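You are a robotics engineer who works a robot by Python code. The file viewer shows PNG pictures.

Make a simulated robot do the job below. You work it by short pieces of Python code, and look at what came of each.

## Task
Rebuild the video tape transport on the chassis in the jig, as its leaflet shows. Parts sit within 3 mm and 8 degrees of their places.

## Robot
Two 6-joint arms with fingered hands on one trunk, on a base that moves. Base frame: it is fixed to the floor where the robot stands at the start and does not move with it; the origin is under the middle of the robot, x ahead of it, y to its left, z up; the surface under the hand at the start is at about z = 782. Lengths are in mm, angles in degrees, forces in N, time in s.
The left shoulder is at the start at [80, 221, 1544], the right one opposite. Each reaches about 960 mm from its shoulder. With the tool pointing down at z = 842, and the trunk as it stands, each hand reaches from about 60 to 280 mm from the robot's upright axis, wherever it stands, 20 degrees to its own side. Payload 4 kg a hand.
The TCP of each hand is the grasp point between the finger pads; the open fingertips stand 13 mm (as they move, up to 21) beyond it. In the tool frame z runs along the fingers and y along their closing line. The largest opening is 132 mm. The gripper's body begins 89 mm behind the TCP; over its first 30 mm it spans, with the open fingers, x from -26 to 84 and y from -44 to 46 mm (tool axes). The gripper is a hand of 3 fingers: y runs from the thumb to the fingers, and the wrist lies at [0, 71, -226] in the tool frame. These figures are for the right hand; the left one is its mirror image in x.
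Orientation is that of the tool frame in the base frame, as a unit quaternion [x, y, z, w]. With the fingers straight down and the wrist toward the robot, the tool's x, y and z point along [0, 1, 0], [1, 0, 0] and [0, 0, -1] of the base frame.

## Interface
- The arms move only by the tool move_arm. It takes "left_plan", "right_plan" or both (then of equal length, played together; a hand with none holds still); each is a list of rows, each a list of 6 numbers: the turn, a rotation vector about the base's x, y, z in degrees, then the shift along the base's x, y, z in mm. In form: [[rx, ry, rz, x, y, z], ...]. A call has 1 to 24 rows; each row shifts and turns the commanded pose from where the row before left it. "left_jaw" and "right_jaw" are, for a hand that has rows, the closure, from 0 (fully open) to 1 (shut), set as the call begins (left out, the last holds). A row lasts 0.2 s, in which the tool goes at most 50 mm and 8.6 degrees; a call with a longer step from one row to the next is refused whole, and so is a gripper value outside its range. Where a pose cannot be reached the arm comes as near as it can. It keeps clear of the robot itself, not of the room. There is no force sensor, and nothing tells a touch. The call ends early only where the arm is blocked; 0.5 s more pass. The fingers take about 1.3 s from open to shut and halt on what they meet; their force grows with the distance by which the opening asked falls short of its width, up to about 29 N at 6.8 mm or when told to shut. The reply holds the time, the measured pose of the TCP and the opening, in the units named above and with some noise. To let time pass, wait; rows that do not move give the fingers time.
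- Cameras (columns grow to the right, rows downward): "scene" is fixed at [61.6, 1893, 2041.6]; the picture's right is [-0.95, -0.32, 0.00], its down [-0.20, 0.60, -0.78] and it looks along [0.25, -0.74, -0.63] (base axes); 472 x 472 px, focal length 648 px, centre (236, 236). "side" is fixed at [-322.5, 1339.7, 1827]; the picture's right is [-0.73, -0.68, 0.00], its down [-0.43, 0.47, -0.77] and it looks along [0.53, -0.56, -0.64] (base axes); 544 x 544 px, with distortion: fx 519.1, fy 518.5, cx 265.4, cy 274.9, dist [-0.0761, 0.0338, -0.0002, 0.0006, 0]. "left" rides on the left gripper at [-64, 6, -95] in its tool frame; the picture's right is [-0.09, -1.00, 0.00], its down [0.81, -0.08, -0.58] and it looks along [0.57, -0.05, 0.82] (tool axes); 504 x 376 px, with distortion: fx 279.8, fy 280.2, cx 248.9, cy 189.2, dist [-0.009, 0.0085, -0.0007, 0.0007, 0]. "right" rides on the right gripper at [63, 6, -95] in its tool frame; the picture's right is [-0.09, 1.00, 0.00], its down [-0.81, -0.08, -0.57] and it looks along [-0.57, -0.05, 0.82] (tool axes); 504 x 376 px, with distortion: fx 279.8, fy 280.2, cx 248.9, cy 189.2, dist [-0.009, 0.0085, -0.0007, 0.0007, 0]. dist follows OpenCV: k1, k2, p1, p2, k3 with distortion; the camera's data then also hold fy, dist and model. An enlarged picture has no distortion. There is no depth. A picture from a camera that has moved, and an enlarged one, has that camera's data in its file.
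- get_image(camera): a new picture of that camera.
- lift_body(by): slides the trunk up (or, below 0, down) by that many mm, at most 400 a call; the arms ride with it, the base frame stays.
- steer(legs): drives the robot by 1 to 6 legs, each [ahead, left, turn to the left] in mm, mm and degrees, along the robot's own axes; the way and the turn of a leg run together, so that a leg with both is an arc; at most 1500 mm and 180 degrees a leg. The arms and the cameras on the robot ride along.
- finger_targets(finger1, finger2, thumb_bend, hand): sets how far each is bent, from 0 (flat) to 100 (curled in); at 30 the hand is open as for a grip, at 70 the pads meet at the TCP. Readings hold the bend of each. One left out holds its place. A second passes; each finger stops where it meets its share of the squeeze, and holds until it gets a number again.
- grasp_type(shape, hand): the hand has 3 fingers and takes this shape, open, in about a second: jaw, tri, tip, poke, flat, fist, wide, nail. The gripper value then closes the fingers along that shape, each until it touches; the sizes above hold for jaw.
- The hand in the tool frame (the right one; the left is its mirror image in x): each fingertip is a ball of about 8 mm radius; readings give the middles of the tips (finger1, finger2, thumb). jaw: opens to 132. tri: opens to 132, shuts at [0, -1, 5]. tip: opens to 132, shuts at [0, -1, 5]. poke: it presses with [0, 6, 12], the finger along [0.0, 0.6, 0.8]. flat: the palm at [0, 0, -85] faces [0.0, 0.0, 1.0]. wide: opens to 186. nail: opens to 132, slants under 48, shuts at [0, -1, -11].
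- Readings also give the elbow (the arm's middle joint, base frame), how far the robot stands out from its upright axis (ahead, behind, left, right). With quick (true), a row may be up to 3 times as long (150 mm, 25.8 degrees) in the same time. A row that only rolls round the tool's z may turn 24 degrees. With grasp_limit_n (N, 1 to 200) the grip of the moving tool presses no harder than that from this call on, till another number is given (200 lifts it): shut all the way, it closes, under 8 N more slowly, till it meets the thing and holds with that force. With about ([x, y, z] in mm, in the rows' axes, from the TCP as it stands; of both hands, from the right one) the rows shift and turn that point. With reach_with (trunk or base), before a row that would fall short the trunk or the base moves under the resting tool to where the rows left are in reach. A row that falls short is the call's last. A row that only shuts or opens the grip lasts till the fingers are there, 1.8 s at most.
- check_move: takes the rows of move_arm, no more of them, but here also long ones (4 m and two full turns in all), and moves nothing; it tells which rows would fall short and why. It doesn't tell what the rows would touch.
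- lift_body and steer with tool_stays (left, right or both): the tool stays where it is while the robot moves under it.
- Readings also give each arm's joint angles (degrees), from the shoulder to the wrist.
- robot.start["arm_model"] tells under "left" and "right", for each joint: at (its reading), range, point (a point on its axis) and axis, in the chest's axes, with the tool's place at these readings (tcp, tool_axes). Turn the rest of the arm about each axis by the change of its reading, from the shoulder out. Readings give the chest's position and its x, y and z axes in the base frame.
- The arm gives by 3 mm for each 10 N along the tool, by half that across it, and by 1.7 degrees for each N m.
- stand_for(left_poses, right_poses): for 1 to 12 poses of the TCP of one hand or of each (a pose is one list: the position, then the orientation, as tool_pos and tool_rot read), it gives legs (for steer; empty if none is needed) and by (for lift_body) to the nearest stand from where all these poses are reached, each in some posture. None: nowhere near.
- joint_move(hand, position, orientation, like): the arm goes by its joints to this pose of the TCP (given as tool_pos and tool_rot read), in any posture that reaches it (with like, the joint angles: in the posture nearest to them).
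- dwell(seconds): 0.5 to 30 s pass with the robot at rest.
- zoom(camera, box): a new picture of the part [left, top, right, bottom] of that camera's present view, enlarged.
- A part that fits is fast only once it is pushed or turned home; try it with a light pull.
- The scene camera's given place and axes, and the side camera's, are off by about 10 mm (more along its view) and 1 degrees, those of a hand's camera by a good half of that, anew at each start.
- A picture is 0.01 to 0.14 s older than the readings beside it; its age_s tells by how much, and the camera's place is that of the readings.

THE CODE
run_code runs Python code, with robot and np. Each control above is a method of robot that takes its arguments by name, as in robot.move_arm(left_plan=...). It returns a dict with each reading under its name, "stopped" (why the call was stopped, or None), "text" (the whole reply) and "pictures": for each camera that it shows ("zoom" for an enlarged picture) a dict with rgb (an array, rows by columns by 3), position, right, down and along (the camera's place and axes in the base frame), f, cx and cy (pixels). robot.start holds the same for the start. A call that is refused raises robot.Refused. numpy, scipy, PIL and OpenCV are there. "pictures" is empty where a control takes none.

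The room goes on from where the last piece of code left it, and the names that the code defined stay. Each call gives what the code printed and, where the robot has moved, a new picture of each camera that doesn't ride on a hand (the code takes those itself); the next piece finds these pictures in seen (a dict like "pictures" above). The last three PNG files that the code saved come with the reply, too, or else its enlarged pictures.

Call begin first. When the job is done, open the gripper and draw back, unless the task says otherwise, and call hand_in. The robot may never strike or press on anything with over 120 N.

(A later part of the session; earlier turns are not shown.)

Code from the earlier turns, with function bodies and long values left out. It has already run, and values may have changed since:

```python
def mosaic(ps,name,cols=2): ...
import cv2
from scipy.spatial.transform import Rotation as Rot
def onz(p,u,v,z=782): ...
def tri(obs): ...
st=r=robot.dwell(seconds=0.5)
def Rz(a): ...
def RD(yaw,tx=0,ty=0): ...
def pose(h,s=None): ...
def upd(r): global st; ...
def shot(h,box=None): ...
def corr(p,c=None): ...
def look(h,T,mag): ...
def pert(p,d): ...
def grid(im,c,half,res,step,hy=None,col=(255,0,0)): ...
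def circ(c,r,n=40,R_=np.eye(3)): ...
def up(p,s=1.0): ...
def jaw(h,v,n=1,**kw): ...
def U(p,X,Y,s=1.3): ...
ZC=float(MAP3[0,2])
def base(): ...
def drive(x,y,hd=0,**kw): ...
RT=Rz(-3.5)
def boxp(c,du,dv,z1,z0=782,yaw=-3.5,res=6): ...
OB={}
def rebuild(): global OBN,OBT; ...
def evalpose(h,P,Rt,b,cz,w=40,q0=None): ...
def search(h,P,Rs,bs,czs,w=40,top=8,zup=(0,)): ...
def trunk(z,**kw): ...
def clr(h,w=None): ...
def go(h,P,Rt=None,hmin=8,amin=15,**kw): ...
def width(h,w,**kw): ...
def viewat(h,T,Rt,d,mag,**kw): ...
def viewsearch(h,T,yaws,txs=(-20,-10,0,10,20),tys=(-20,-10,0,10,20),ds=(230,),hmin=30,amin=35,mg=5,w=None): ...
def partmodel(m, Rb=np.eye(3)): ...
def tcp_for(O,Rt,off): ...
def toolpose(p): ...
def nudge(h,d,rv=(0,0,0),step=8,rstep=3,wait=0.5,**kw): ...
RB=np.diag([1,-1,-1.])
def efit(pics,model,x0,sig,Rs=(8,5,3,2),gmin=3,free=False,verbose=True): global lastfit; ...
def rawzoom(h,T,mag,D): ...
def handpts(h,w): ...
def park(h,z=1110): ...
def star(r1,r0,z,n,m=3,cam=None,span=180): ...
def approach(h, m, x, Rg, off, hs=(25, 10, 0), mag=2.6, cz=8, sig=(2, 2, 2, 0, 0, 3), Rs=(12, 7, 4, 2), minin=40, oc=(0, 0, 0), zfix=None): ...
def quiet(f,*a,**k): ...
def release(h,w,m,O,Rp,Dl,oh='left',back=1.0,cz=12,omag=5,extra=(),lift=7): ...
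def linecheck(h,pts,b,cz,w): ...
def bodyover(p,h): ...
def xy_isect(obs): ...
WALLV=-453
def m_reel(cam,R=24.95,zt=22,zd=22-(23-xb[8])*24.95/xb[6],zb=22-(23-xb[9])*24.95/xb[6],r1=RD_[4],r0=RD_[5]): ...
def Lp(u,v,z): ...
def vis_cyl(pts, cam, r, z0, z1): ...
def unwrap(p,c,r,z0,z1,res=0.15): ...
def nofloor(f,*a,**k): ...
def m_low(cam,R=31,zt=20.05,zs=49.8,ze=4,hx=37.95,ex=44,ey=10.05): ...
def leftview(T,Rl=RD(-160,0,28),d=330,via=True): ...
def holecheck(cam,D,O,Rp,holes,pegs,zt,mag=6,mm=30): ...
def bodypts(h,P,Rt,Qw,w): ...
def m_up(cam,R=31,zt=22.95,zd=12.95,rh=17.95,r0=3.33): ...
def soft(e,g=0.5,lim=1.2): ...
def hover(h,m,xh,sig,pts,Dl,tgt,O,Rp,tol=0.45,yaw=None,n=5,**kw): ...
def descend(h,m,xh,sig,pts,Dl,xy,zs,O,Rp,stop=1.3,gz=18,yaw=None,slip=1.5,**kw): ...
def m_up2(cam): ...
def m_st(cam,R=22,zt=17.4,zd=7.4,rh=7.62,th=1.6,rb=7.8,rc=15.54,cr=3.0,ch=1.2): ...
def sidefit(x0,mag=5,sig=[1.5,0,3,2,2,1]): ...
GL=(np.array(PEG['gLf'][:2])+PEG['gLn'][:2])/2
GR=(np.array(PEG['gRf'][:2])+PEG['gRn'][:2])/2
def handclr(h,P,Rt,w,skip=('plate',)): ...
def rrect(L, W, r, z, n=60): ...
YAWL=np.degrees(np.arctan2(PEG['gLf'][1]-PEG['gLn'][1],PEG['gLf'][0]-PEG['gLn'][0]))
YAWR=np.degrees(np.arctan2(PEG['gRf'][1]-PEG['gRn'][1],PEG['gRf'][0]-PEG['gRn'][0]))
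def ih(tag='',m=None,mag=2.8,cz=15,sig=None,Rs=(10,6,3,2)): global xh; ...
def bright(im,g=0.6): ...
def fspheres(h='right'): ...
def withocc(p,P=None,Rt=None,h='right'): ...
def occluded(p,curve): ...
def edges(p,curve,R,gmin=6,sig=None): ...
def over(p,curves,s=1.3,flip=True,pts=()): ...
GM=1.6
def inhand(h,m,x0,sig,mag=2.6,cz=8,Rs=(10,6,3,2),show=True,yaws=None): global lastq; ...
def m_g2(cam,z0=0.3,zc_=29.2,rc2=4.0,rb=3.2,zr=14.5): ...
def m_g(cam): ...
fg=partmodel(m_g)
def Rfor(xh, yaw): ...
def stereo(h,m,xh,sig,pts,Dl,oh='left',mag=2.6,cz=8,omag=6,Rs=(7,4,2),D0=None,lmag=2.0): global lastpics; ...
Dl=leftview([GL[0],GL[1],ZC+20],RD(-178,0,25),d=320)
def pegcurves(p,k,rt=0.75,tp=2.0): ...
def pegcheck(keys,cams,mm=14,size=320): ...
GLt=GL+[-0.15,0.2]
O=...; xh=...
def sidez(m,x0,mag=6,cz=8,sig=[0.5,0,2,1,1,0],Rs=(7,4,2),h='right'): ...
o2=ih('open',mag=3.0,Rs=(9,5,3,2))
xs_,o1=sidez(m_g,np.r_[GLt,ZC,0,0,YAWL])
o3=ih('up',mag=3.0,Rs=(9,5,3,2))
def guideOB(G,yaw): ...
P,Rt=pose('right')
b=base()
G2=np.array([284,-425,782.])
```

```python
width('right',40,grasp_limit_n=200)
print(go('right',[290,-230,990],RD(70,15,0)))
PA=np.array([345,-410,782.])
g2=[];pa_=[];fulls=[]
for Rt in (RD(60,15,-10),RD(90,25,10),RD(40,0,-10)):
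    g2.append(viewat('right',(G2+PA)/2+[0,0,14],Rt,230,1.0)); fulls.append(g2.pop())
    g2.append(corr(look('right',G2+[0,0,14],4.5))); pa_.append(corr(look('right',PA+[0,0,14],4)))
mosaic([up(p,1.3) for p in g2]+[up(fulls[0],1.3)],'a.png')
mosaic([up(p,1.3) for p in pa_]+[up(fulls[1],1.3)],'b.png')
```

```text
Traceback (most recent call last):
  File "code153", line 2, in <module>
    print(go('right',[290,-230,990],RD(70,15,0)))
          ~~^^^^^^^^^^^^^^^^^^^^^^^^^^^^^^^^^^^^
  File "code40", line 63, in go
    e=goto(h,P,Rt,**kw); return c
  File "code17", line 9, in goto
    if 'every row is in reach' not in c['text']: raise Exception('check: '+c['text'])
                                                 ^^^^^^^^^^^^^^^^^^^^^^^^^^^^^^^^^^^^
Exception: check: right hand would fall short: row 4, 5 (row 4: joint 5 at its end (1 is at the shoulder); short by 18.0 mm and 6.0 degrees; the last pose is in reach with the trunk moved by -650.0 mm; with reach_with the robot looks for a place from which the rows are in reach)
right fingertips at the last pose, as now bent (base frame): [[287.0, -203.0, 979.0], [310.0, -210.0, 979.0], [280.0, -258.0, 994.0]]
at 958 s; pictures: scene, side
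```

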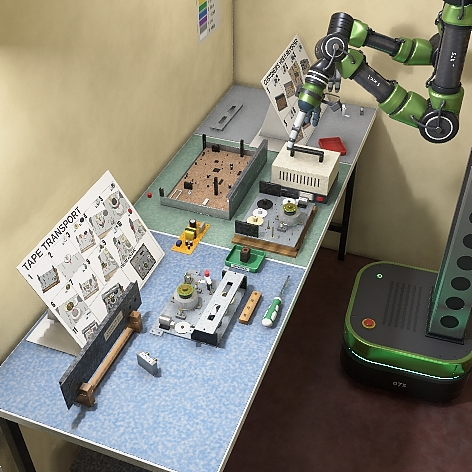

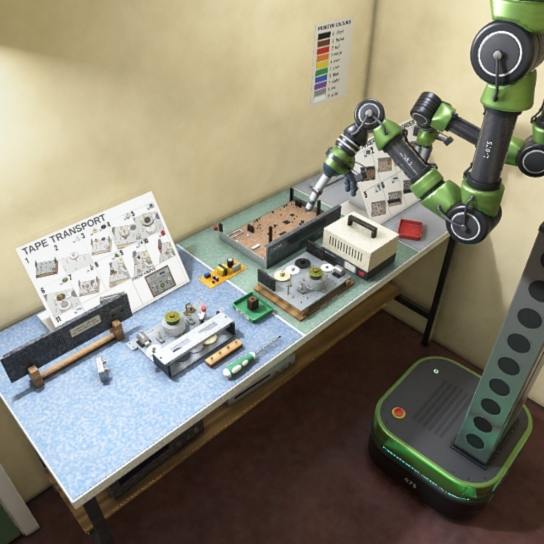

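```python
print(go('right',[310,-250,930],RD(95,15,0)))
PA=np.array([345,-410,782.])
g2=[];pa_=[];fulls=[]
for Rt in (RD(90,25,10),RD(60,15,-10),RD(40,0,-10)):
    fulls.append(viewat('right',(G2+PA)/2+[0,0,14],Rt,230,1.0))
    g2.append(corr(look('right',G2+[0,0,14],4.5))); pa_.append(corr(look('right',PA+[0,0,14],4)))
mosaic([up(p,1.3) for p in g2]+[up(fulls[0],1.3)],'a.png')
mosaic([up(p,1.3) for p in pa_]+[up(fulls[1],1.3)],'b.png')
```

```text
((109, 'redtray'), (202, 'wall'), 9.8)
((56, 'wall'), (205, 'leaf2'), 24.0)
((58, 'wall'), (196, 'wall'), 25.4)
((68, 'wall'), (147, 'wall'), 19.4)
at 966 s; pictures: scene, side, a.png, b.png
```

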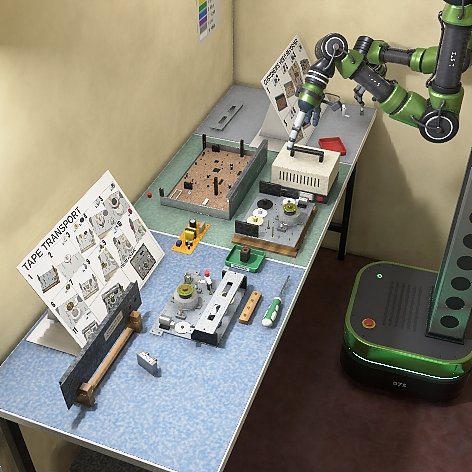

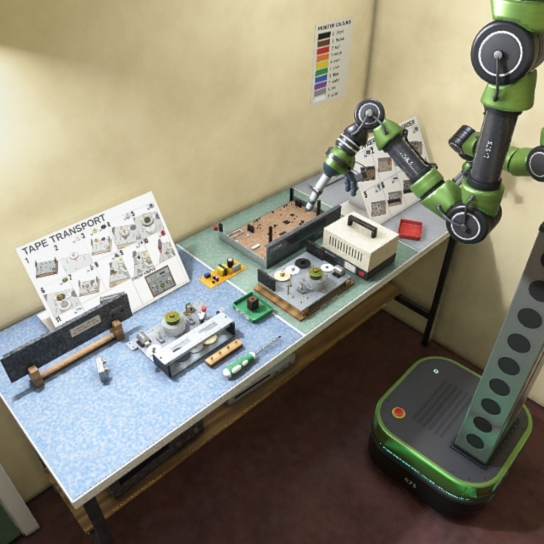

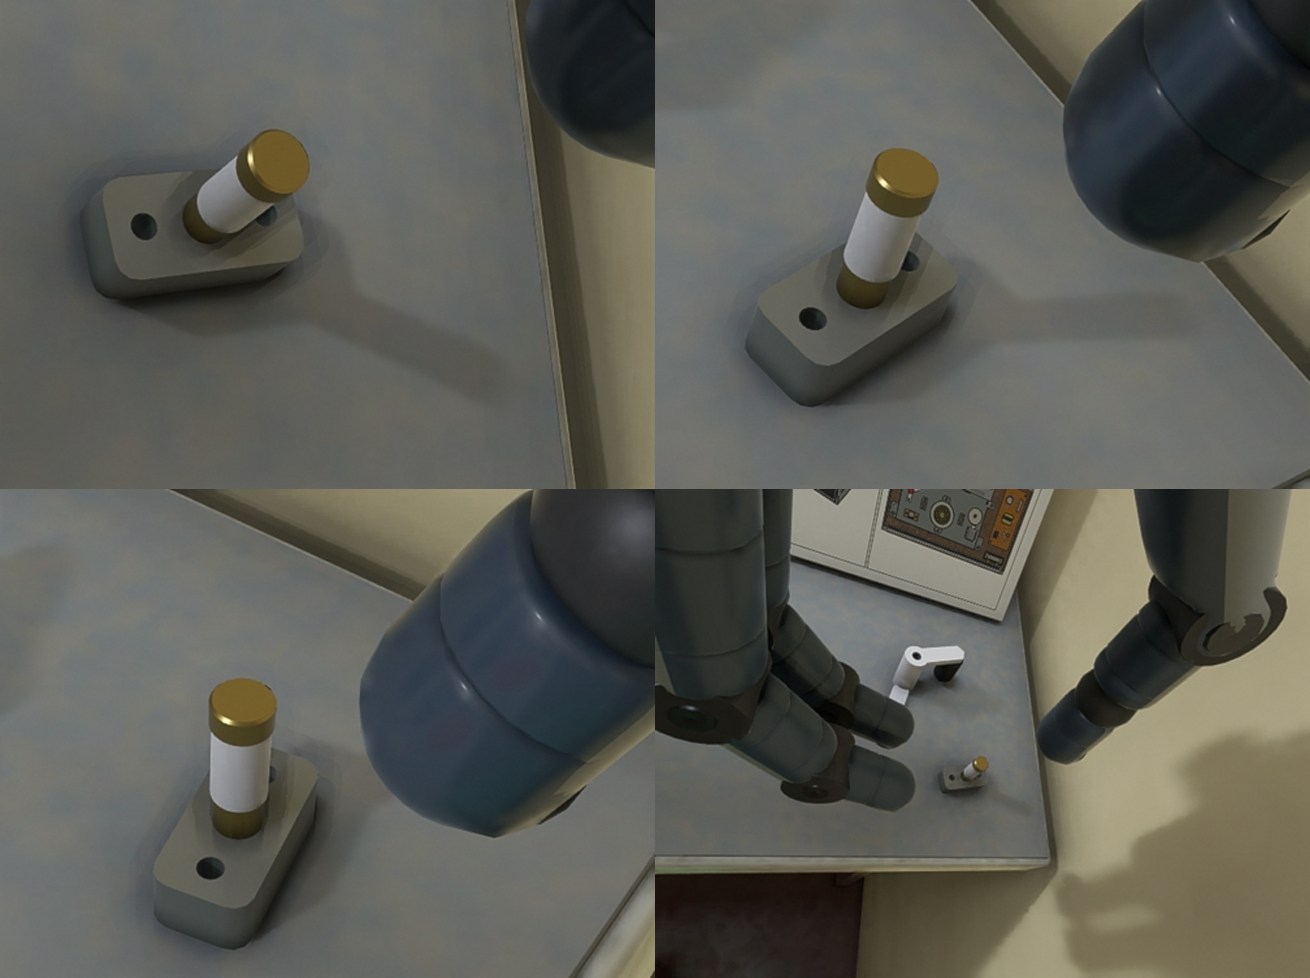

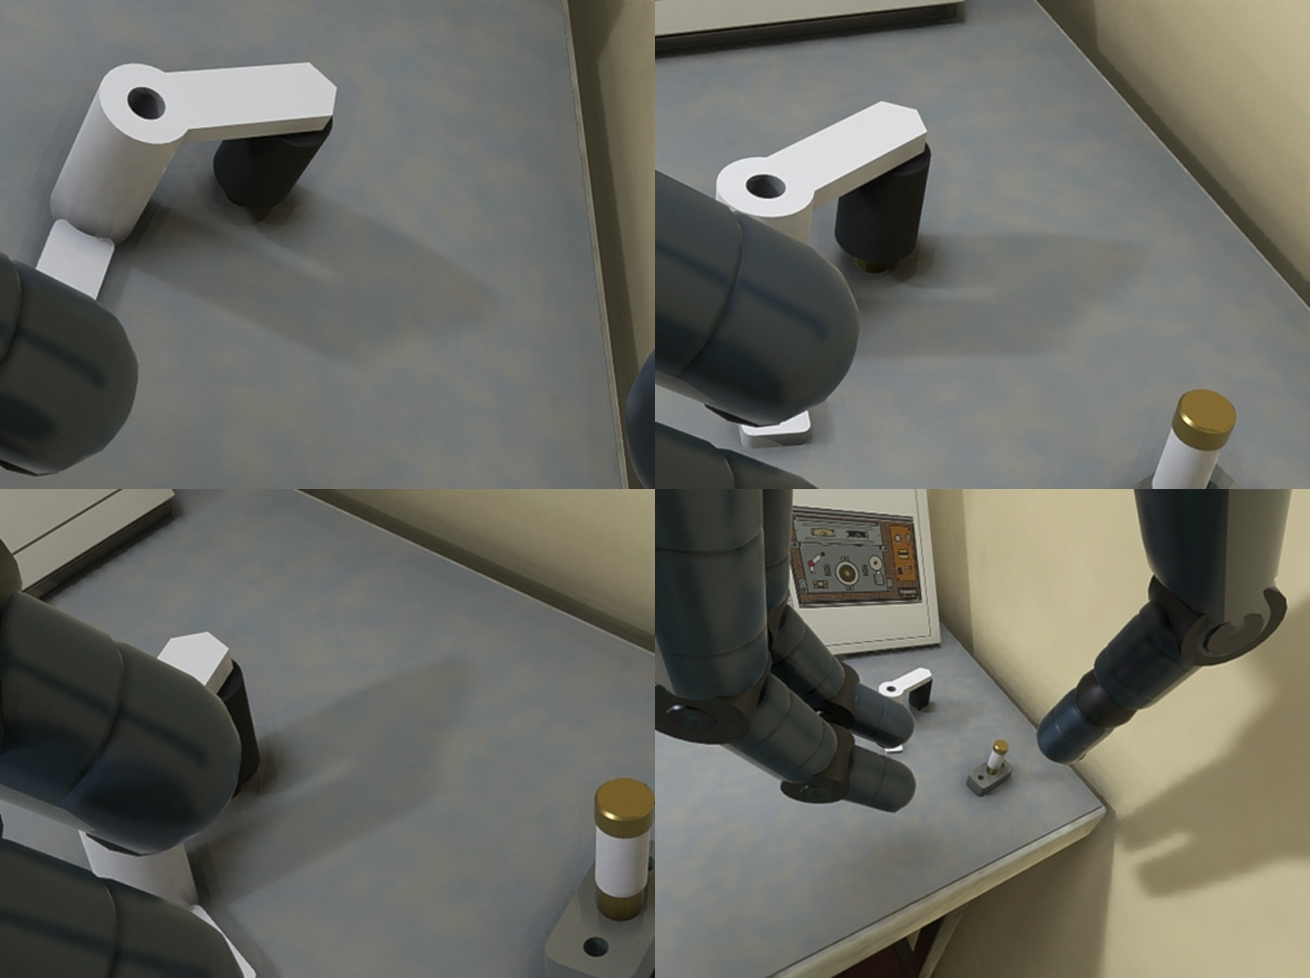

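```python
cap,r=tri([U(g2[0],278,160),U(g2[1],905,171),U(g2[2],243,704)]); print(cap,r)
ho,r=tri([U(g2[0],144,226),U(g2[1],812,318),U(g2[2],210,868)]); print(ho,r)
x0=np.r_[cap[:2],cap[2]-31.85,0,0,np.degrees(np.arctan2(*(ho-cap)[1::-1]))]
xg2,ps=efit(g2,fg,x0,[1,1,1,0,0,3],Rs=(10,6,3,2),free=True,gmin=2)
zt=xg2[2]
E=[onz(*U(g2[0],513,20),zt),onz(*U(g2[0],568,480),zt),onz(*U(g2[1],975,5),zt),onz(*U(g2[1],1300,372),zt),onz(*U(g2[2],175,491),zt),onz(*U(pa_[1],1037,5),zt),onz(*U(pa_[1],1305,303),zt),onz(*U(pa_[2],300,491),zt),onz(*U(pa_[2],650,655),zt)]
for e in E: print(np.round(e,1),np.round((e@RT)[:2],1))
print('guide uv',(xg2[:3]@RT)[:2],'WALLV',WALLV)
tb,r=tri([U(pa_[0],146,103),U(pa_[1],765,186)]); print('tube top',tb,r)
te,r=tri([U(pa_[0],336,88),U(pa_[1],918,108)]); print('arm tip',te,r)
mosaic([over(p,fg(xg2,p)) for p in ps],'a.png')
```

```text
[ 289.6  -411.43  810.13] [0.13 0.2  0.25]
[ 288.29 -402.52  787.06] [0.06 0.22 0.18]
fit [ 287.98 -409.15  781.8     0.      0.     98.69] inl 233 / 450 med 0.18 sd [0.33 0.37 0.44 0.09]
[ 329.  -473.   781.8] [ 357.2 -452. ]
[ 254.5 -468.4  781.8] [ 282.6 -452. ]
[ 335.  -471.3  781.8] [ 363.2 -449.9]
[ 252.5 -466.6  781.8] [ 280.5 -450.3]
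[ 339.3 -472.2  781.8] [ 367.5 -450.6]
[ 425.5 -475.5  781.8] [ 453.7 -448.6]
[ 323.  -470.6  781.8] [ 351.2 -450. ]
[ 409.3 -475.9  781.8] [ 437.6 -450. ]
[ 318.8 -470.1  781.8] [ 346.9 -449.7]
guide uv [ 312.42 -390.8 ] WALLV -453
tube top [ 357.23 -376.68  807.15] [0.05 0.05]
arm tip [ 366.7  -408.19  808.53] [0.07 0.07]
at 966 s; pictures: a.png
```

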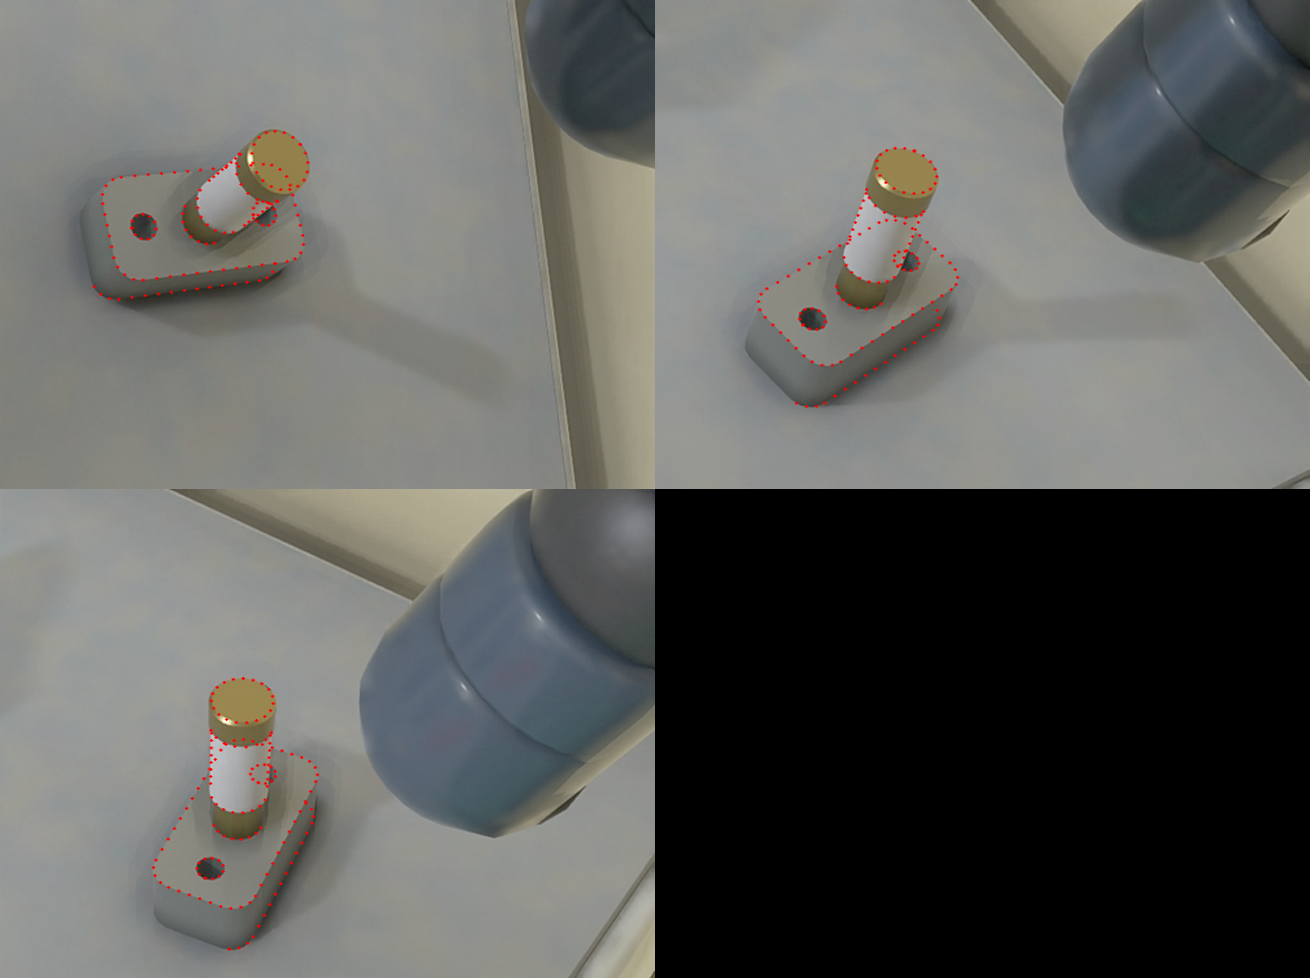

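```python
OB['pincharm']=np.concatenate([boxp([361,-391],22,50,812,782,17,4),boxp([345,-372],34,14,787,782,-15,4)]); rebuild()
def leanR(yaw,sx,lean,cross=0):
    a=np.radians(yaw+sx*30); ax=np.array([np.cos(a),np.sin(a),0]); ay=np.array([-np.sin(a),np.cos(a),0])
    return Rot.from_rotvec(ax*lean+ay*cross,degrees=True).as_matrix()@RD(yaw)
def wallclr(h,P,Rt,w):
    hp=handpts(h,w); W=P+hp[:,:3]@Rt.T; return float(np.min((W@RT)[:,1]-WALLV-hp[:,3]))
res=[]
for sx in (1,-1):
  for yaw in range(20,125,8):
    for lean in (-20,-10,0,10,20):
      for flip in (0,180):
        Rp_=leanR(yaw,sx,lean); off=np.array([6*sx,-0.5,4.5])
        P=tcp_for(xg2[:3]+[0,0,24],Rp_,off); c1=min(wallclr('right',P,Rp_,16),handclr('right',P,Rp_,16)[0][0])
        if c1<3: continue
        dy=YAWR+flip-xg2[5]; R2=Rz(dy)@Rp_; P2=tcp_for([GR[0],GR[1],ZC+24],R2,off); c2=handclr('right',P2,R2,12,skip=('plate','p_gRf','p_gRn'))[0]
        res.append((min(c1,c2[0]),sx,yaw,lean,round((yaw+dy)%360),round(c1,1),c2))
res.sort(key=lambda t:-t[0])
for r in res[:14]: print(r)
print('free choice at place:')
res=[]
for sx in (1,-1):
  for yaw in range(120,200,5):
    for lean in (-20,-10,0,10,20):
        R2=leanR(yaw,sx,lean); P2=tcp_for([GR[0],GR[1],ZC+24],R2,[6*sx,-0.5,4.5]); res.append((handclr('right',P2,R2,12,skip=('plate','p_gRf','p_gRn'))[0],sx,yaw,lean))
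res.sort(key=lambda t:-t[0][0])
for r in res[:14]: print(r)
```

```text
(5.664585948600461, 1, 108, 0, 6, 5.7, (6.1, 'jig'))
(3.8, 1, 116, 0, 14, 9.5, (3.8, 'jig'))
(3.020058681042485, -1, 92, -10, 350, 3.0, (3.2, 'up'))
(2.7, -1, 84, -20, 162, 9.4, (2.7, 'jig'))
(2.5, 1, 116, 10, 14, 16.7, (2.5, 'jig'))
(2.4, 1, 100, 10, 358, 8.5, (2.4, 'jig'))
(2.4, -1, 84, -10, 162, 4.7, (2.4, 'jig'))
(2.3, 1, 84, 10, 342, 3.5, (2.3, 'jig'))
(2.2, 1, 92, 10, 350, 5.6, (2.2, 'jig'))
(2.2, 1, 108, 10, 6, 12.2, (2.2, 'jig'))
(1.7, -1, 92, -20, 350, 6.6, (1.7, 'up'))
(1.6, 1, 116, 20, 194, 24.2, (1.6, 'low'))
(1.6, 1, 124, 0, 22, 8.6, (1.6, 'jig'))
(1.2, 1, 116, 0, 194, 9.5, (1.2, 'low'))
free choice at place:
((2.4, 'low'), -1, 160, -10)
((2.2, 'low'), -1, 160, -20)
((1.9, 'low'), 1, 195, 20)
((1.8, 'jig'), 1, 195, -20)
((1.8, 'up'), 1, 195, -10)
((1.8, 'up'), -1, 160, 0)
((1.5, 'low'), 1, 195, 0)
((1.5, 'jig'), -1, 165, -10)
((1.3, 'low'), 1, 195, 10)
((1.3, 'jig'), -1, 165, 10)
((1.2, 'jig'), -1, 165, 0)
((1.1, 'low'), -1, 155, -20)
((1.0, 'jig'), -1, 165, -20)
((0.9, 'up'), -1, 165, 20)
at 966 s; pictures: none, as the robot has not moved
```

```python
def topplot(c,half=90,res=0.25,hands=(),keys=None):
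    n=int(2*half/res); im=np.full((n,n,3),255,np.uint8)
    px=lambda p:(int((c[1]+half-p[1])/res),int((c[0]+half-p[0])/res))
    A=np.concatenate([v for k,v in OB.items() if k!='plate']); A=A[(np.abs(A[:,0]-c[0])<half)&(np.abs(A[:,1]-c[1])<half)&(A[:,2]>ZC+1)]; A=A[np.argsort(A[:,2])]
    for p in A:
        t=np.clip((p[2]-ZC)/60,0,1); cv2.circle(im,px(p),3,(int(255*t),int(200*(1-abs(2*t-1))),int(255*(1-t))),-1)
    for h,P,Rt,w in hands:
        hp=handpts(h,w); W=P+hp[:,:3]@Rt.T
        for q,r in zip(W,hp[:,3]):
            if q[2]<ZC+62: cv2.circle(im,px(q),int(r/res),(0,0,0),1)
    return grid(im,c,half,res,20,col=(0,0,0))
R2=leanR(165,-1,0); P2=tcp_for([GR[0],GR[1],ZC+24],R2,[-6,-0.5,4.5])
mosaic([topplot(GR,80,0.25,[('right',P2,R2,12)])],'a.png',cols=1)
J=OB['jig']; J=J[(np.linalg.norm(J[:,:2]-GR,axis=1)<70)&(J[:,2]>ZC+5)]; print(J.min(0)-[0,0,ZC],J.max(0)-[0,0,ZC])
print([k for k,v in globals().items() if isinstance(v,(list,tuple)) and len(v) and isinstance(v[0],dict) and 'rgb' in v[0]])
```

```text
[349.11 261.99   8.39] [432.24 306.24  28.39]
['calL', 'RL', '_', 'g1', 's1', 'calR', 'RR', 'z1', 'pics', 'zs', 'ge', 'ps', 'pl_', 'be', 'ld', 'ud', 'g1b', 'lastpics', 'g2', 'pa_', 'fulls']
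at 966 s; pictures: a.png
```

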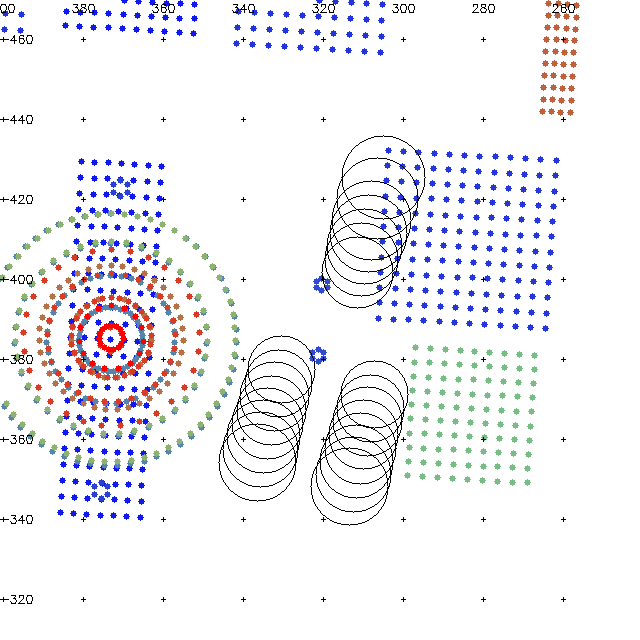

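```python
sv={k:OB.pop(k) for k in ('plate','p_gRf','p_gRn')}; rebuild()
bs=[(x,y,0) for x in (60,100,140,180) for y in range(350,851,70)]
for y in (0,10):
    o=search('right',[GR[0],GR[1],ZC+28],[(y,RD(y))],bs,[1545,1580,1600],w=12,top=0,zup=(0,45))
    for oo in sorted(o,key=lambda t:-t[4]['mg'])[:8]: print('  mg',oo[1:4],np.round(oo[4]['q']),oo[4]['mg'],oo[4]['arm'],round(oo[0]))
OB.update(sv); rebuild()
r=robot.stand_for(right_poses=[list(map(float,np.r_[GR[0],GR[1],ZC+z,Rot.from_matrix(RD(5)).as_quat()])) for z in (28,90)]); print(r['text'][:600])
print(robot.start['text'][:2500])
```

```text
mg (0, (180, 840, 0), 1600) [ 56.   2.  67. -32. -94. -51.] 21.3 (161, 'stator') 10
  mg (0, (60, 840, 0), 1600) [ 43.  17.  47. -26. -95. -38.] 19.7 (161, 'stator') 10
  mg (0, (140, 840, 0), 1600) [ 51.   6.  62. -30. -95. -47.] 19.6 (161, 'stator') 10
  mg (0, (100, 840, 0), 1600) [ 47.  11.  56. -28. -96. -42.] 19.0 (161, 'stator') 10
  mg (0, (180, 840, 0), 1580) [ 56.   1.  72. -33. -97. -53.] 18.0 (161, 'stator') 10
  mg (0, (180, 770, 0), 1600) [ 49.  -7.  76. -29. -98. -45.] 17.2 (161, 'stator') 10
  mg (0, (140, 840, 0), 1580) [ 51.   5.  68. -31. -99. -49.] 16.1 (161, 'stator') 10
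  mg (0, (60, 840, 0), 1580) [  43.   15.   54.  -26. -100.  -40.] 15.3 (161, 'stator') 10
  mg (10, (180, 840, 0), 1600) [ 55.   0.  69. -36. -89. -58.] 25.8 (158, 'stator') 4
  mg (10, (140, 840, 0), 1600) [ 50.   5.  64. -34. -91. -54.] 23.7 (158, 'stator') 4
  mg (10, (60, 840, 0), 1600) [ 42.  15.  50. -31. -92. -45.] 22.7 (158, 'stator') 4
  mg (10, (180, 840, 0), 1580) [ 55.  -1.  74. -36. -92. -60.] 22.7 (158, 'stator') 4
  mg (10, (100, 840, 0), 1600) [ 46.   9.  58. -32. -92. -50.] 22.6 (158, 'stator') 4
  mg (10, (180, 770, 0), 1600) [ 47.  -8.  78. -33. -94. -52.] 21.3 (158, 'stator') 4
  mg (10, (140, 840, 0), 1580) [ 50.   3.  70. -34. -95. -56.] 20.4 (158, 'stator') 4
  mg (10, (100, 840, 0), 1580) [ 46.   8.  64. -32. -96. -52.] 19.0 (158, 'stator') 4
legs: [[225.0, 225.0, 0.0]]
by: 0.0
time_s: 0.0
left_tool_pos: [728.2, 222.5, 1021.8]
left_tool_rot: [0.685, 0.685, 0.174, 0.175]
left_gripper_width: 132.1
left_shape: jaw
left_bend: [30.0, 30.0, 30.0]
left_fingertips: [[-11.8, 74.1, 5.7], [12.1, 73.1, 5.4], [0.7, -75.0, 4.9]]
left_joint angles: [0.0, 36.6, 0.0, 58.3, 0.0, -106.0, 0.0]
left_elbow: [334.8, 222.6, 1266.3]
right_tool_pos: [597.1, 65.0, 1020.3]
right_tool_rot: [0.707, 0.707, -0.002, 0.0]
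right_gripper_width: 131.9
right_shape: jaw
right_bend: [30.0, 30.0, 30.0]
right_fingertips: [[11.9, 74.6, 5.5], [-11.6, 73.9, 4.9], [0.0, -74.7, 4.5]]
right_joint angles: [-25.9, 52.1, 0.0, 28.0, 18.1, -115.9, 28.6]
right_elbow: [366.1, -83.7, 1344.0]
trunk travel left (down, up): [-796.0, 44.0]
robot x, y, heading: [-0.3, -1.2, -0.1]
stands out: [807.0, 290.0, 294.0, 315.0]
chest position: [5.8, 1.0, 1543.4]
chest axes: [[1.0, 0.0, -0.0037], [0.0, 1.0, -0.0008], [0.0037, 0.0008, 1.0]]
at 966 s; pictures: scene, side
```

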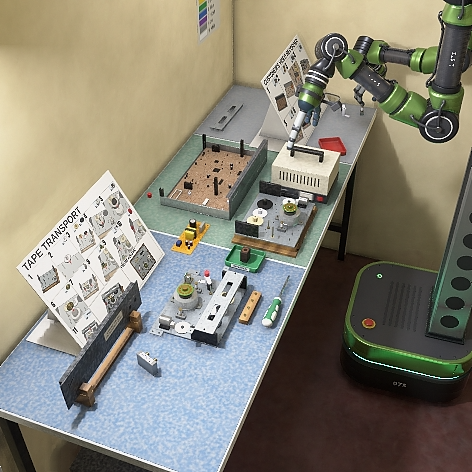

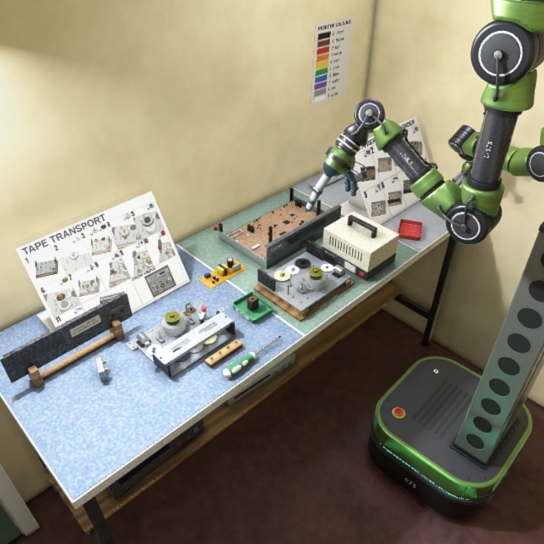

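```python
off=np.array([6,-0.5,4.3])
for yaw,lean in ((116,5),(116,10),(112,8)):
    Rp_=leanR(yaw,1,lean); P=tcp_for(xg2[:3]+[0,0,24.5],Rp_,off)
    print('pick',yaw,lean,round(wallclr('right',P,Rp_,16),1),round(wallclr('right',P,Rp_,24),1))
    for bb in [tuple(base()),(-100,50,0),(-100,0,0),(-50,0,0)]:
        print('   ',np.round(bb),[(lambda r:(np.round(r['q']).tolist(),r['mg'],r['arm']) if r else None)(evalpose('right',P+[0,dy,dz],Rp_,bb,1549,16)) for dy,dz in ((0,0),(40,100))])
    R2=Rz(YAWR-xg2[5]-9)@Rp_; P2=tcp_for([GR[0],GR[1],ZC+24.5],R2,off)
    print('place',handclr('right',P2,R2,3,skip=('plate','p_gRf','p_gRn')),handclr('right',P2,R2,12,skip=('plate','p_gRf','p_gRn')))
    for bb in [(100,840,0),(100,900,0),(150,900,0),(60,900,0)]:
        print('   ',bb,[(lambda r:(np.round(r['q']).tolist(),r['mg'],r['arm']) if r else None)(evalpose('right',P2+[0,0,dz],R2,bb,1582,16)) for dz in (0,100)])
```

```text
pick 116 5 13.0 10.7
    [-49.  56.  -0.] [([33.0, -9.0, 81.0, -37.0, -41.0, -130.0], 42.5, (94, 'wall')), ([26.0, -16.0, 105.0, -33.0, -59.0, -134.0], 37.9, (134, 'wall'))]
    [-100   50    0] [([28.0, -3.0, 75.0, -39.0, -45.0, -123.0], 48.5, (94, 'wall')), ([21.0, -10.0, 99.0, -35.0, -62.0, -130.0], 42.0, (134, 'wall'))]
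    [-100    0    0] [([20.0, -6.0, 78.0, -42.0, -50.0, -116.0], 56.5, (94, 'wall')), ([12.0, -12.0, 101.0, -38.0, -67.0, -122.0], 45.9, (134, 'wall'))]
    [-50   0   0] [([23.0, -13.0, 85.0, -42.0, -47.0, -118.0], 52.9, (94, 'wall')), ([15.0, -19.0, 107.0, -37.0, -65.0, -123.0], 40.0, (134, 'wall'))]
place [(4.7, 'jig'), (7.8, 'low')] [(4.5, 'jig'), (8.9, 'low')]
    (100, 840, 0) [([47.0, 13.0, 55.0, -30.0, -99.0, -50.0], 15.8, (151, 'stab')), ([47.0, 8.0, 80.0, -34.0, -116.0, -61.0], -0.8, (241, 'stab'))]
    (100, 900, 0) [([52.0, 24.0, 39.0, -33.0, -92.0, -51.0], 22.8, (151, 'stab')), ([52.0, 15.0, 70.0, -35.0, -111.0, -64.0], 4.1, (241, 'stab'))]
    (150, 900, 0) [([57.0, 17.0, 50.0, -35.0, -93.0, -57.0], 22.0, (151, 'stab')), ([57.0, 10.0, 77.0, -37.0, -109.0, -69.0], 5.6, (241, 'stab'))]
    (60, 900, 0) [([48.0, 34.0, 21.0, -31.0, -87.0, -44.0], 19.2, (151, 'stab')), ([48.0, 20.0, 63.0, -33.0, -111.0, -59.0], 3.9, (241, 'stab'))]
pick 116 10 16.7 14.4
    [-49.  56.  -0.] [([29.0, -9.0, 79.0, -45.0, -44.0, -123.0], 49.1, (111, 'wall')), ([22.0, -16.0, 103.0, -39.0, -61.0, -130.0], 41.8, (151, 'wall'))]
    [-100   50    0] [([24.0, -2.0, 73.0, -47.0, -47.0, -118.0], 53.8, (111, 'wall')), ([18.0, -9.0, 97.0, -41.0, -65.0, -127.0], 44.9, (151, 'wall'))]
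    [-100    0    0] [([16.0, -5.0, 76.0, -48.0, -53.0, -111.0], 60.5, (111, 'wall')), ([9.0, -11.0, 99.0, -43.0, -70.0, -120.0], 44.6, (151, 'wall'))]
    [-50   0   0] [([19.0, -12.0, 83.0, -48.0, -51.0, -114.0], 54.0, (111, 'wall')), ([11.0, -18.0, 105.0, -43.0, -68.0, -120.0], 41.9, (151, 'wall'))]
place [(3.0, 'jig'), (7.7, 'up')] [(2.5, 'jig'), (8.8, 'low')]
    (100, 840, 0) [([47.0, 18.0, 47.0, -30.0, -100.0, -52.0], 14.7, (139, 'stab')), ([47.0, 11.0, 75.0, -34.0, -118.0, -63.0], -3.0, (229, 'stab'))]
    (100, 900, 0) [([52.0, 33.0, 21.0, -32.0, -89.0, -49.0], 19.2, (139, 'stab')), ([52.0, 19.0, 63.0, -36.0, -113.0, -65.0], 2.3, (229, 'stab'))]
    (150, 900, 0) [([57.0, 22.0, 40.0, -35.0, -94.0, -58.0], 21.3, (139, 'stab')), ([57.0, 14.0, 71.0, -38.0, -112.0, -71.0], 3.4, (229, 'stab'))]
    (60, 900, 0) [None, ([49.0, 24.0, 56.0, -33.0, -112.0, -61.0], 2.6, (229, 'stab'))]
pick 112 8 12.9 10.5
    [-49.  56.  -0.] [([30.0, -8.0, 79.0, -44.0, -46.0, -121.0], 51.2, (105, 'wall')), ([23.0, -15.0, 103.0, -38.0, -63.0, -128.0], 43.9, (145, 'wall'))]
    [-100   50    0] [([25.0, -2.0, 73.0, -45.0, -49.0, -116.0], 56.0, (105, 'wall')), ([19.0, -8.0, 97.0, -40.0, -66.0, -124.0], 47.6, (145, 'wall'))]
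    [-100    0    0] [([17.0, -5.0, 76.0, -47.0, -55.0, -109.0], 60.1, (105, 'wall')), ([10.0, -10.0, 99.0, -42.0, -72.0, -117.0], 42.9, (145, 'wall'))]
    [-50   0   0] [([20.0, -12.0, 83.0, -47.0, -53.0, -112.0], 54.4, (105, 'wall')), ([12.0, -18.0, 105.0, -42.0, -70.0, -118.0], 41.8, (145, 'wall'))]
place [(3.8, 'jig'), (8.5, 'up')] [(3.4, 'jig'), (9.9, 'low')]
    (100, 840, 0) [([48.0, 17.0, 49.0, -29.0, -101.0, -48.0], 13.8, (141, 'stab')), ([48.0, 10.0, 76.0, -32.0, -119.0, -59.0], -3.8, (230, 'stab'))]
    (100, 900, 0) [([53.0, 30.0, 28.0, -31.0, -92.0, -48.0], 23.2, (141, 'stab')), ([53.0, 18.0, 65.0, -34.0, -114.0, -62.0], 1.3, (230, 'stab'))]
    (150, 900, 0) [([58.0, 21.0, 43.0, -33.0, -95.0, -55.0], 20.2, (141, 'stab')), ([58.0, 13.0, 72.0, -37.0, -113.0, -67.0], 2.4, (230, 'stab'))]
    (60, 900, 0) [None, ([49.0, 23.0, 58.0, -31.0, -113.0, -57.0], 1.6, (230, 'stab'))]
at 966 s; pictures: none, as the robot has not moved
```

```python
width('right',17,grasp_limit_n=200)
Rg=leanR(115,1,6); off=np.array([6,-0.5,4.3])
print(go('right',[295,-320,900],RD(80,8,0)))
print(go('right',[292,-370,880],Rg))
print(go('right',tcp_for(xg2[:3]+[0,0,25+40],Rg,off),Rg,step=15))
xg2,xh,ovs=approach('right',m_g,xg2,Rg,off,hs=(22,10,0,0),mag=2.8,cz=15,oc=(0,0,24.5),minin=30)
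print(xh,st['right_fingertips'],clr('right'))
mosaic(ovs[2:]+[up(shot('right'),1.3)],'a.png')
```

```text
((78, 'pincharm'), (156, 'wall'), 20.0)
((48, 'wall'), (134, 'wall'), 32.5)
((13, 'wall'), (98, 'wall'), 39.5)
fit [ 286.97 -409.71  782.18    0.      0.     98.64] inl 83 / 150 med 0.23 sd [0.08 0.03 0.28 0.16]
   move [ -0.65   0.55 -18.16] [-0.05  0.24 -0.38]
fit [ 286.65 -409.07  781.5     0.      0.     98.54] inl 80 / 150 med 0.22 sd [0.09 0.03 0.27 0.17]
   move [  0.34  -0.99 -11.49] [0.01 0.21 0.17]
fit [ 287.44 -409.92  781.54    0.      0.     98.72] inl 52 / 150 med 0.32 sd [0.09 0.03 0.27 0.21]
   move [ -0.61   0.19 -10.75] [ 0.21 -0.27  0.15]
fit [ 285.52 -410.45  782.95    0.      0.     98.72] inl 64 / 150 med 0.29 sd [0.08 0.03 0.21 0.18]
   move [-0.12 -0.22 -0.59] [0.09 0.06 0.17]
fit [ 286.53 -409.02  782.85    0.      0.     98.75] inl 62 / 150 med 0.29 sd [0.08 0.03 0.2  0.19]
in tool [5.74 0.01 3.76]
[   3.55    1.33   28.13   -3.08    5.13 -106.67] [[11.3, 16.0, 5.4], [-11.7, 16.6, 4.6], [-0.3, -17.6, 3.4]] ((12, 'wall'), (98, 'wall'))
at 977 s; pictures: scene, side, a.png
```

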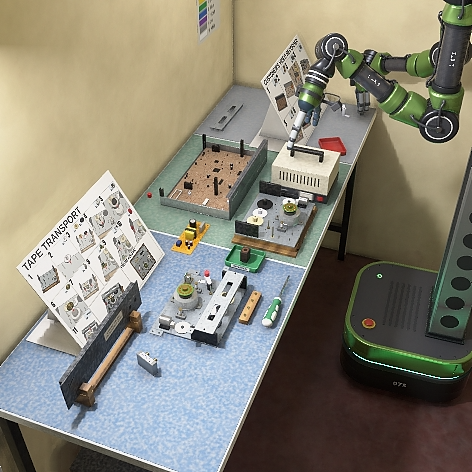

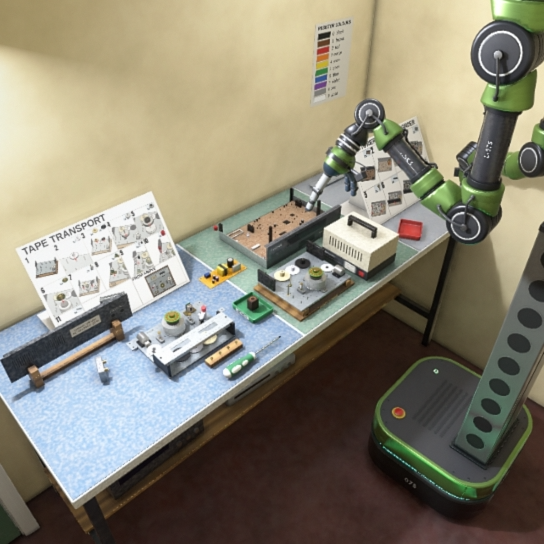

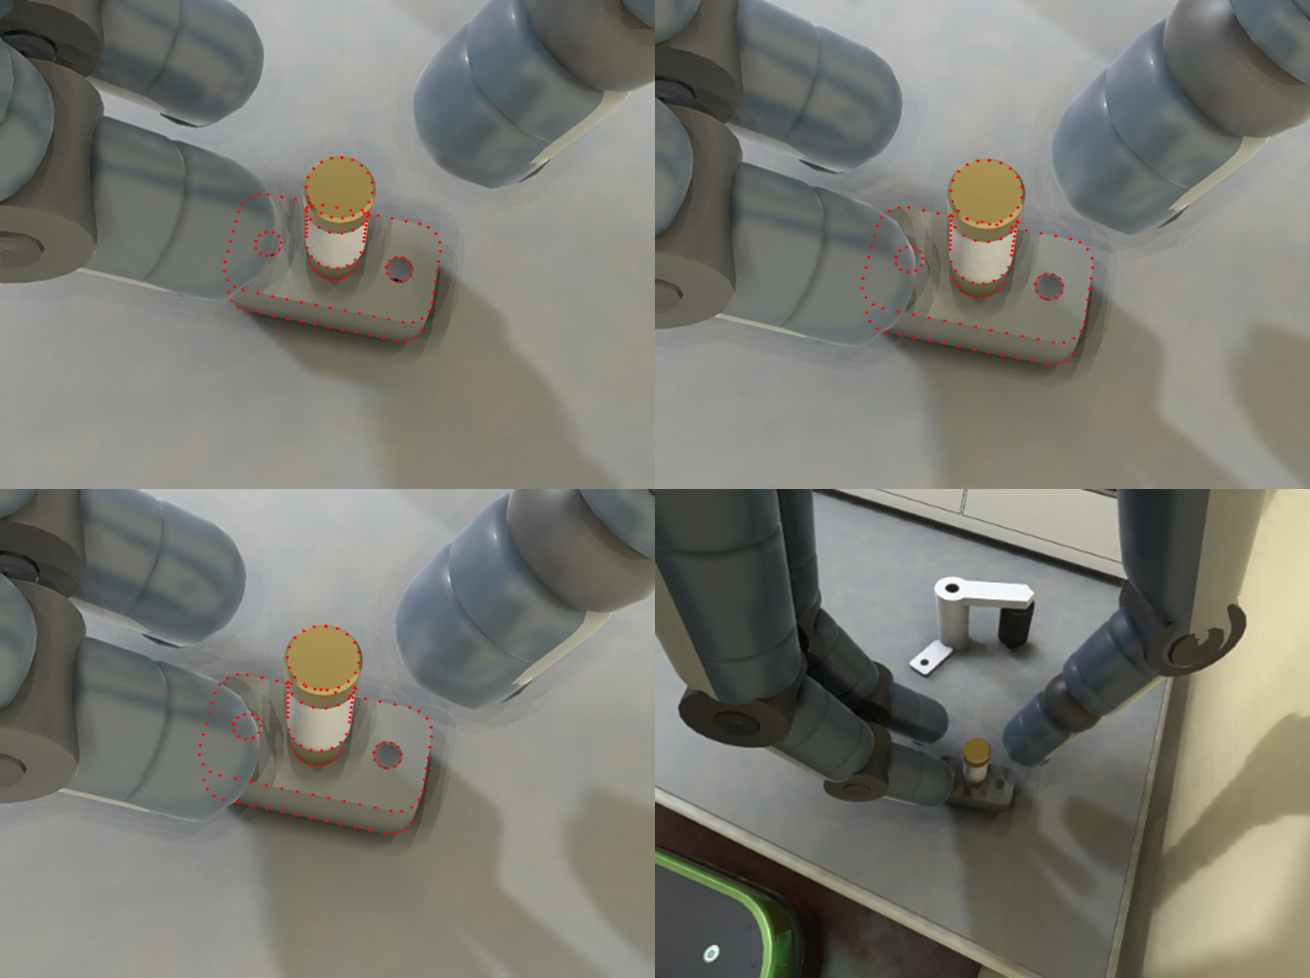

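```python
pa_.append(corr(look('right',[355,-385,795],4)))
MM=m_g; SG=[1,1,1,0.5,0.5,2]
o0=ih('before',mag=3.2,Rs=(5,3,2)); xh0=xh.copy()
O_,Rp_=partmodel(None,RB).PR(xh); c=O_+Rp_@[0,0,24.5]; print('post in tool',c)
P,Rt=pose('right'); d=Rt@np.array([c[0]-6,c[1]+0.5,0])*0.7
if np.linalg.norm(d)>0.5: nudge('right',d)
width('right',9,grasp_limit_n=4); upd(robot.dwell(seconds=0.5)); o1=ih('9',mag=3.2,Rs=(7,4,2))
jaw('right',0.992,n=3,grasp_limit_n=4); upd(robot.dwell(seconds=0.7))
SG=[1,1,0.7,2,2,3]
xh,o2=inhand('right',m_g,xh,SG,mag=3.2,cz=15,yaws=(0,4,8,12),Rs=(7,4,2))
nudge('right',[0,0,5],step=1.5); upd(robot.dwell(seconds=8)); o3=ih('lift',mag=3.2,Rs=(7,4,2))
mosaic([o1,o2,o3,up(pa_[-1],1.3)],'a.png')
```

```text
before [   3.64    1.36   27.93   -3.12    5.22 -106.37] 56 [ 292.6 -406.9  810.4] [[11.3, 16.0, 5.4], [-11.7, 16.6, 4.6], [-0.3, -17.6, 3.4]] 17.5
post in tool [5.87 0.03 3.57]
9 [   3.71    1.29   27.79   -3.12    5.15 -106.24] 57 [ 292.5 -406.9  810.4] [[11.7, 12.3, 6.2], [-11.6, 12.5, 5.3], [-0.2, -13.1, 3.9]] 8.0
best 39 / 150 [  2.8    1.37  27.83  -2.83   7.08 -97.6 ]
lift [  2.55   0.74  28.38  -1.27   7.   -98.29] 52 [ 291.7 -406.4  813.7] [[11.9, 9.7, 5.8], [-11.9, 3.9, 3.5], [0.3, -7.6, 4.6]] 0.0
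at 991 s; pictures: scene, side, a.png
```

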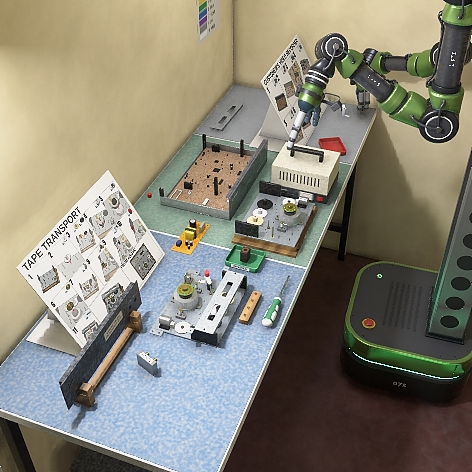

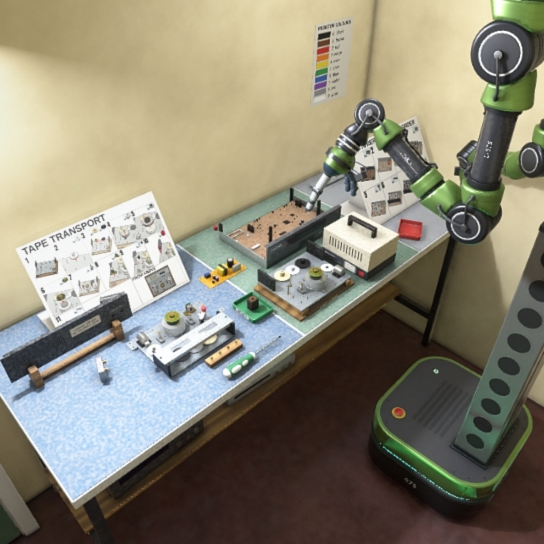

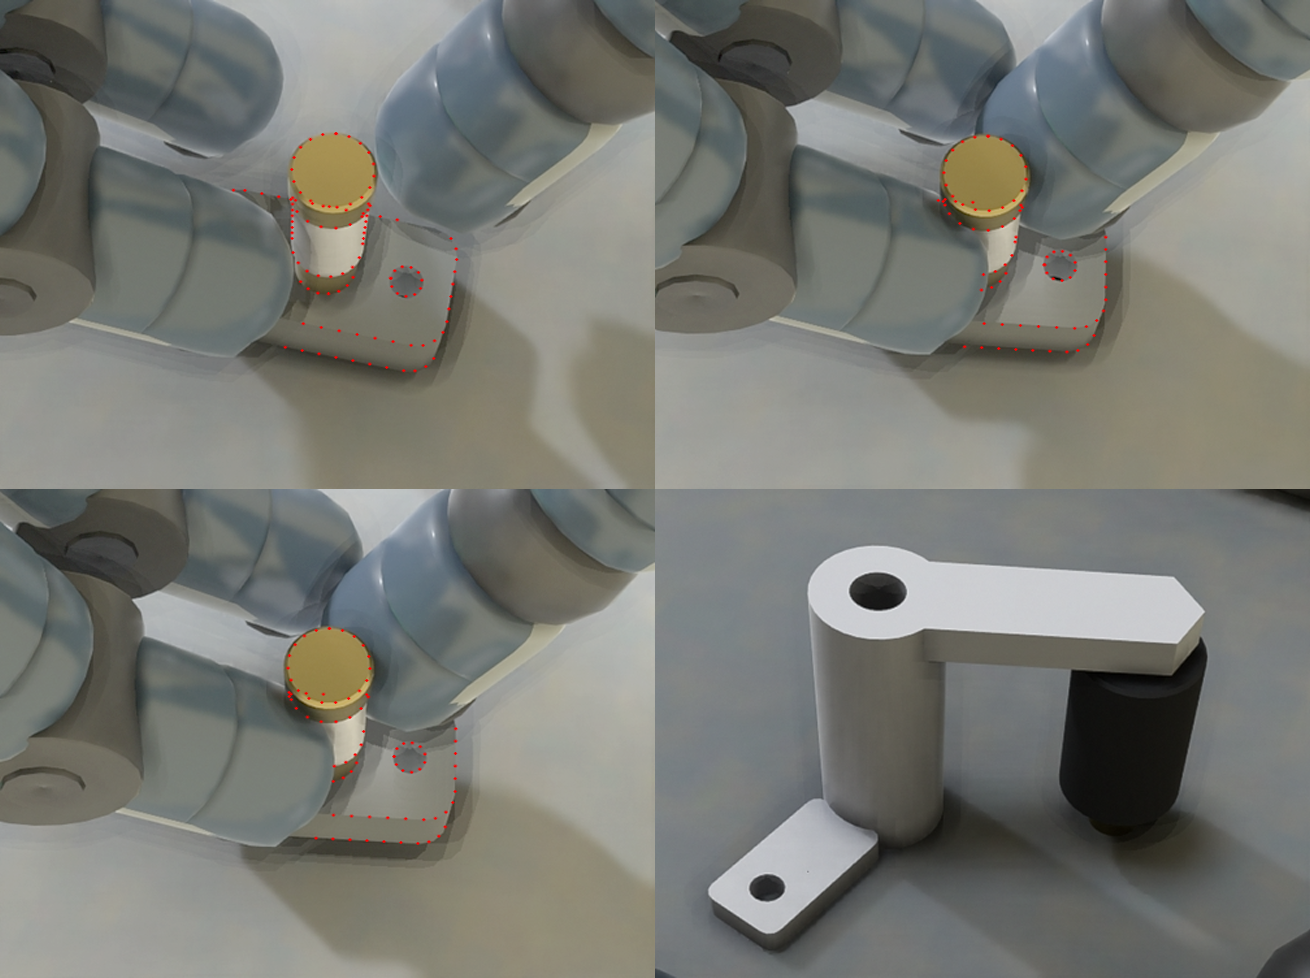

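```python
upd(robot.dwell(seconds=10)); o3=ih('t10',mag=3.2,Rs=(5,3,2))
P,Rt=pose('right')
nudge('right',[0,6,20],step=5,wait=0); print(go('right',P+[0,50,70],Rt,step=15))
def ywld(h,xh): 
    Rp=pose(h)[1]@partmodel(None,RB).PR(xh)[1]; return np.degrees(np.arctan2(Rp[1,0],Rp[0,0]))
yw=ywld('right',xh); print(yw)
Rtr=Rfor(xh,yw)
print(go('right',[320,-250,950],Rtr,step=20)); print(go('right',[370,-160,1010],Rtr,step=20))
o3=ih('travel',mag=3.2,Rs=(5,3,2))
b=base()
for h in ('left','right'):
    P,Rt=pose(h)
    for bb,cz in (((-50,900,0),1549),((150,900,0),1549),((150,900,0),1582)):
        r=evalpose(h,P+[bb[0]-b[0],bb[1]-b[1],cz-st['chest position'][2]],Rt,bb,cz,st[h+'_gripper_width']); print(h,bb,cz,r['hand'],r['arm'])
RgR=Rfor(xh,YAWR); print(np.round(RgR,2))
for z in (0,13,30,75): 
    P2=tcp_for([GR[0],GR[1],ZC+z],RgR,xh[:3]); r=evalpose('right',P2,RgR,(150,900,0),1582,3); print(z,handclr('right',P2,RgR,3,skip=('plate','p_gRf','p_gRn')),np.round(r['q']),r['mg'],r['arm'])
mosaic([o3],'a.png',1)
```

```text
t10 [  2.46   0.64  28.56  -1.05   6.94 -98.52] 49 [ 291.6 -406.4  813.8] [[11.9, 9.7, 5.8], [-11.9, 3.9, 3.5], [0.3, -7.6, 4.6]] 0.0
((27, 'wall'), (109, 'wall'), 42.2)
106.91325826177223
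((78, 'wall'), (158, 'wall'), 32.8)
((143, 'redtray'), (212, 'wall'), 14.9)
travel [  2.26   0.59  28.56  -1.05   7.3  -98.21] 40 [ 370.2 -158.1 1009.6] [[11.9, 9.7, 5.8], [-11.9, 3.9, 3.5], [0.3, -7.6, 4.6]] 0.0
left (-50, 900, 0) 1549 (265, 'panel') (455, 'panel')
left (150, 900, 0) 1549 (212, 'panel') (338, 'panel')
left (150, 900, 0) 1582 (245, 'panel') (365, 'panel')
right (-50, 900, 0) 1549 (169, 'ref') (349, 'tools')
right (150, 900, 0) 1549 (153, 'ref') (291, 'ref')
right (150, 900, 0) 1582 (185, 'ref') (305, 'wall')
[[-0.09  1.   -0.03]
 [ 0.99  0.09  0.12]
 [ 0.13 -0.02 -0.99]]
0 [(4.1, 'jig'), (7.0, 'up')] [ 58.  18.  48. -33. -93. -60.] 22.1 (146, 'stab')
13 [(7.5, 'up'), (10.2, 'jig')] [ 58.  17.  53. -33. -96. -62.] 19.4 (158, 'stab')
30 [(16.2, 'stator'), (17.6, 'up')] [ 58.  15.  58. -34. -99. -64.] 16.2 (173, 'stab')
75 [(45.3, 'stator'), (54.3, 'up')] [  58.   13.   70.  -35. -106.  -69.] 8.8 (214, 'stab')
at 1008 s; pictures: scene, side, a.png
```

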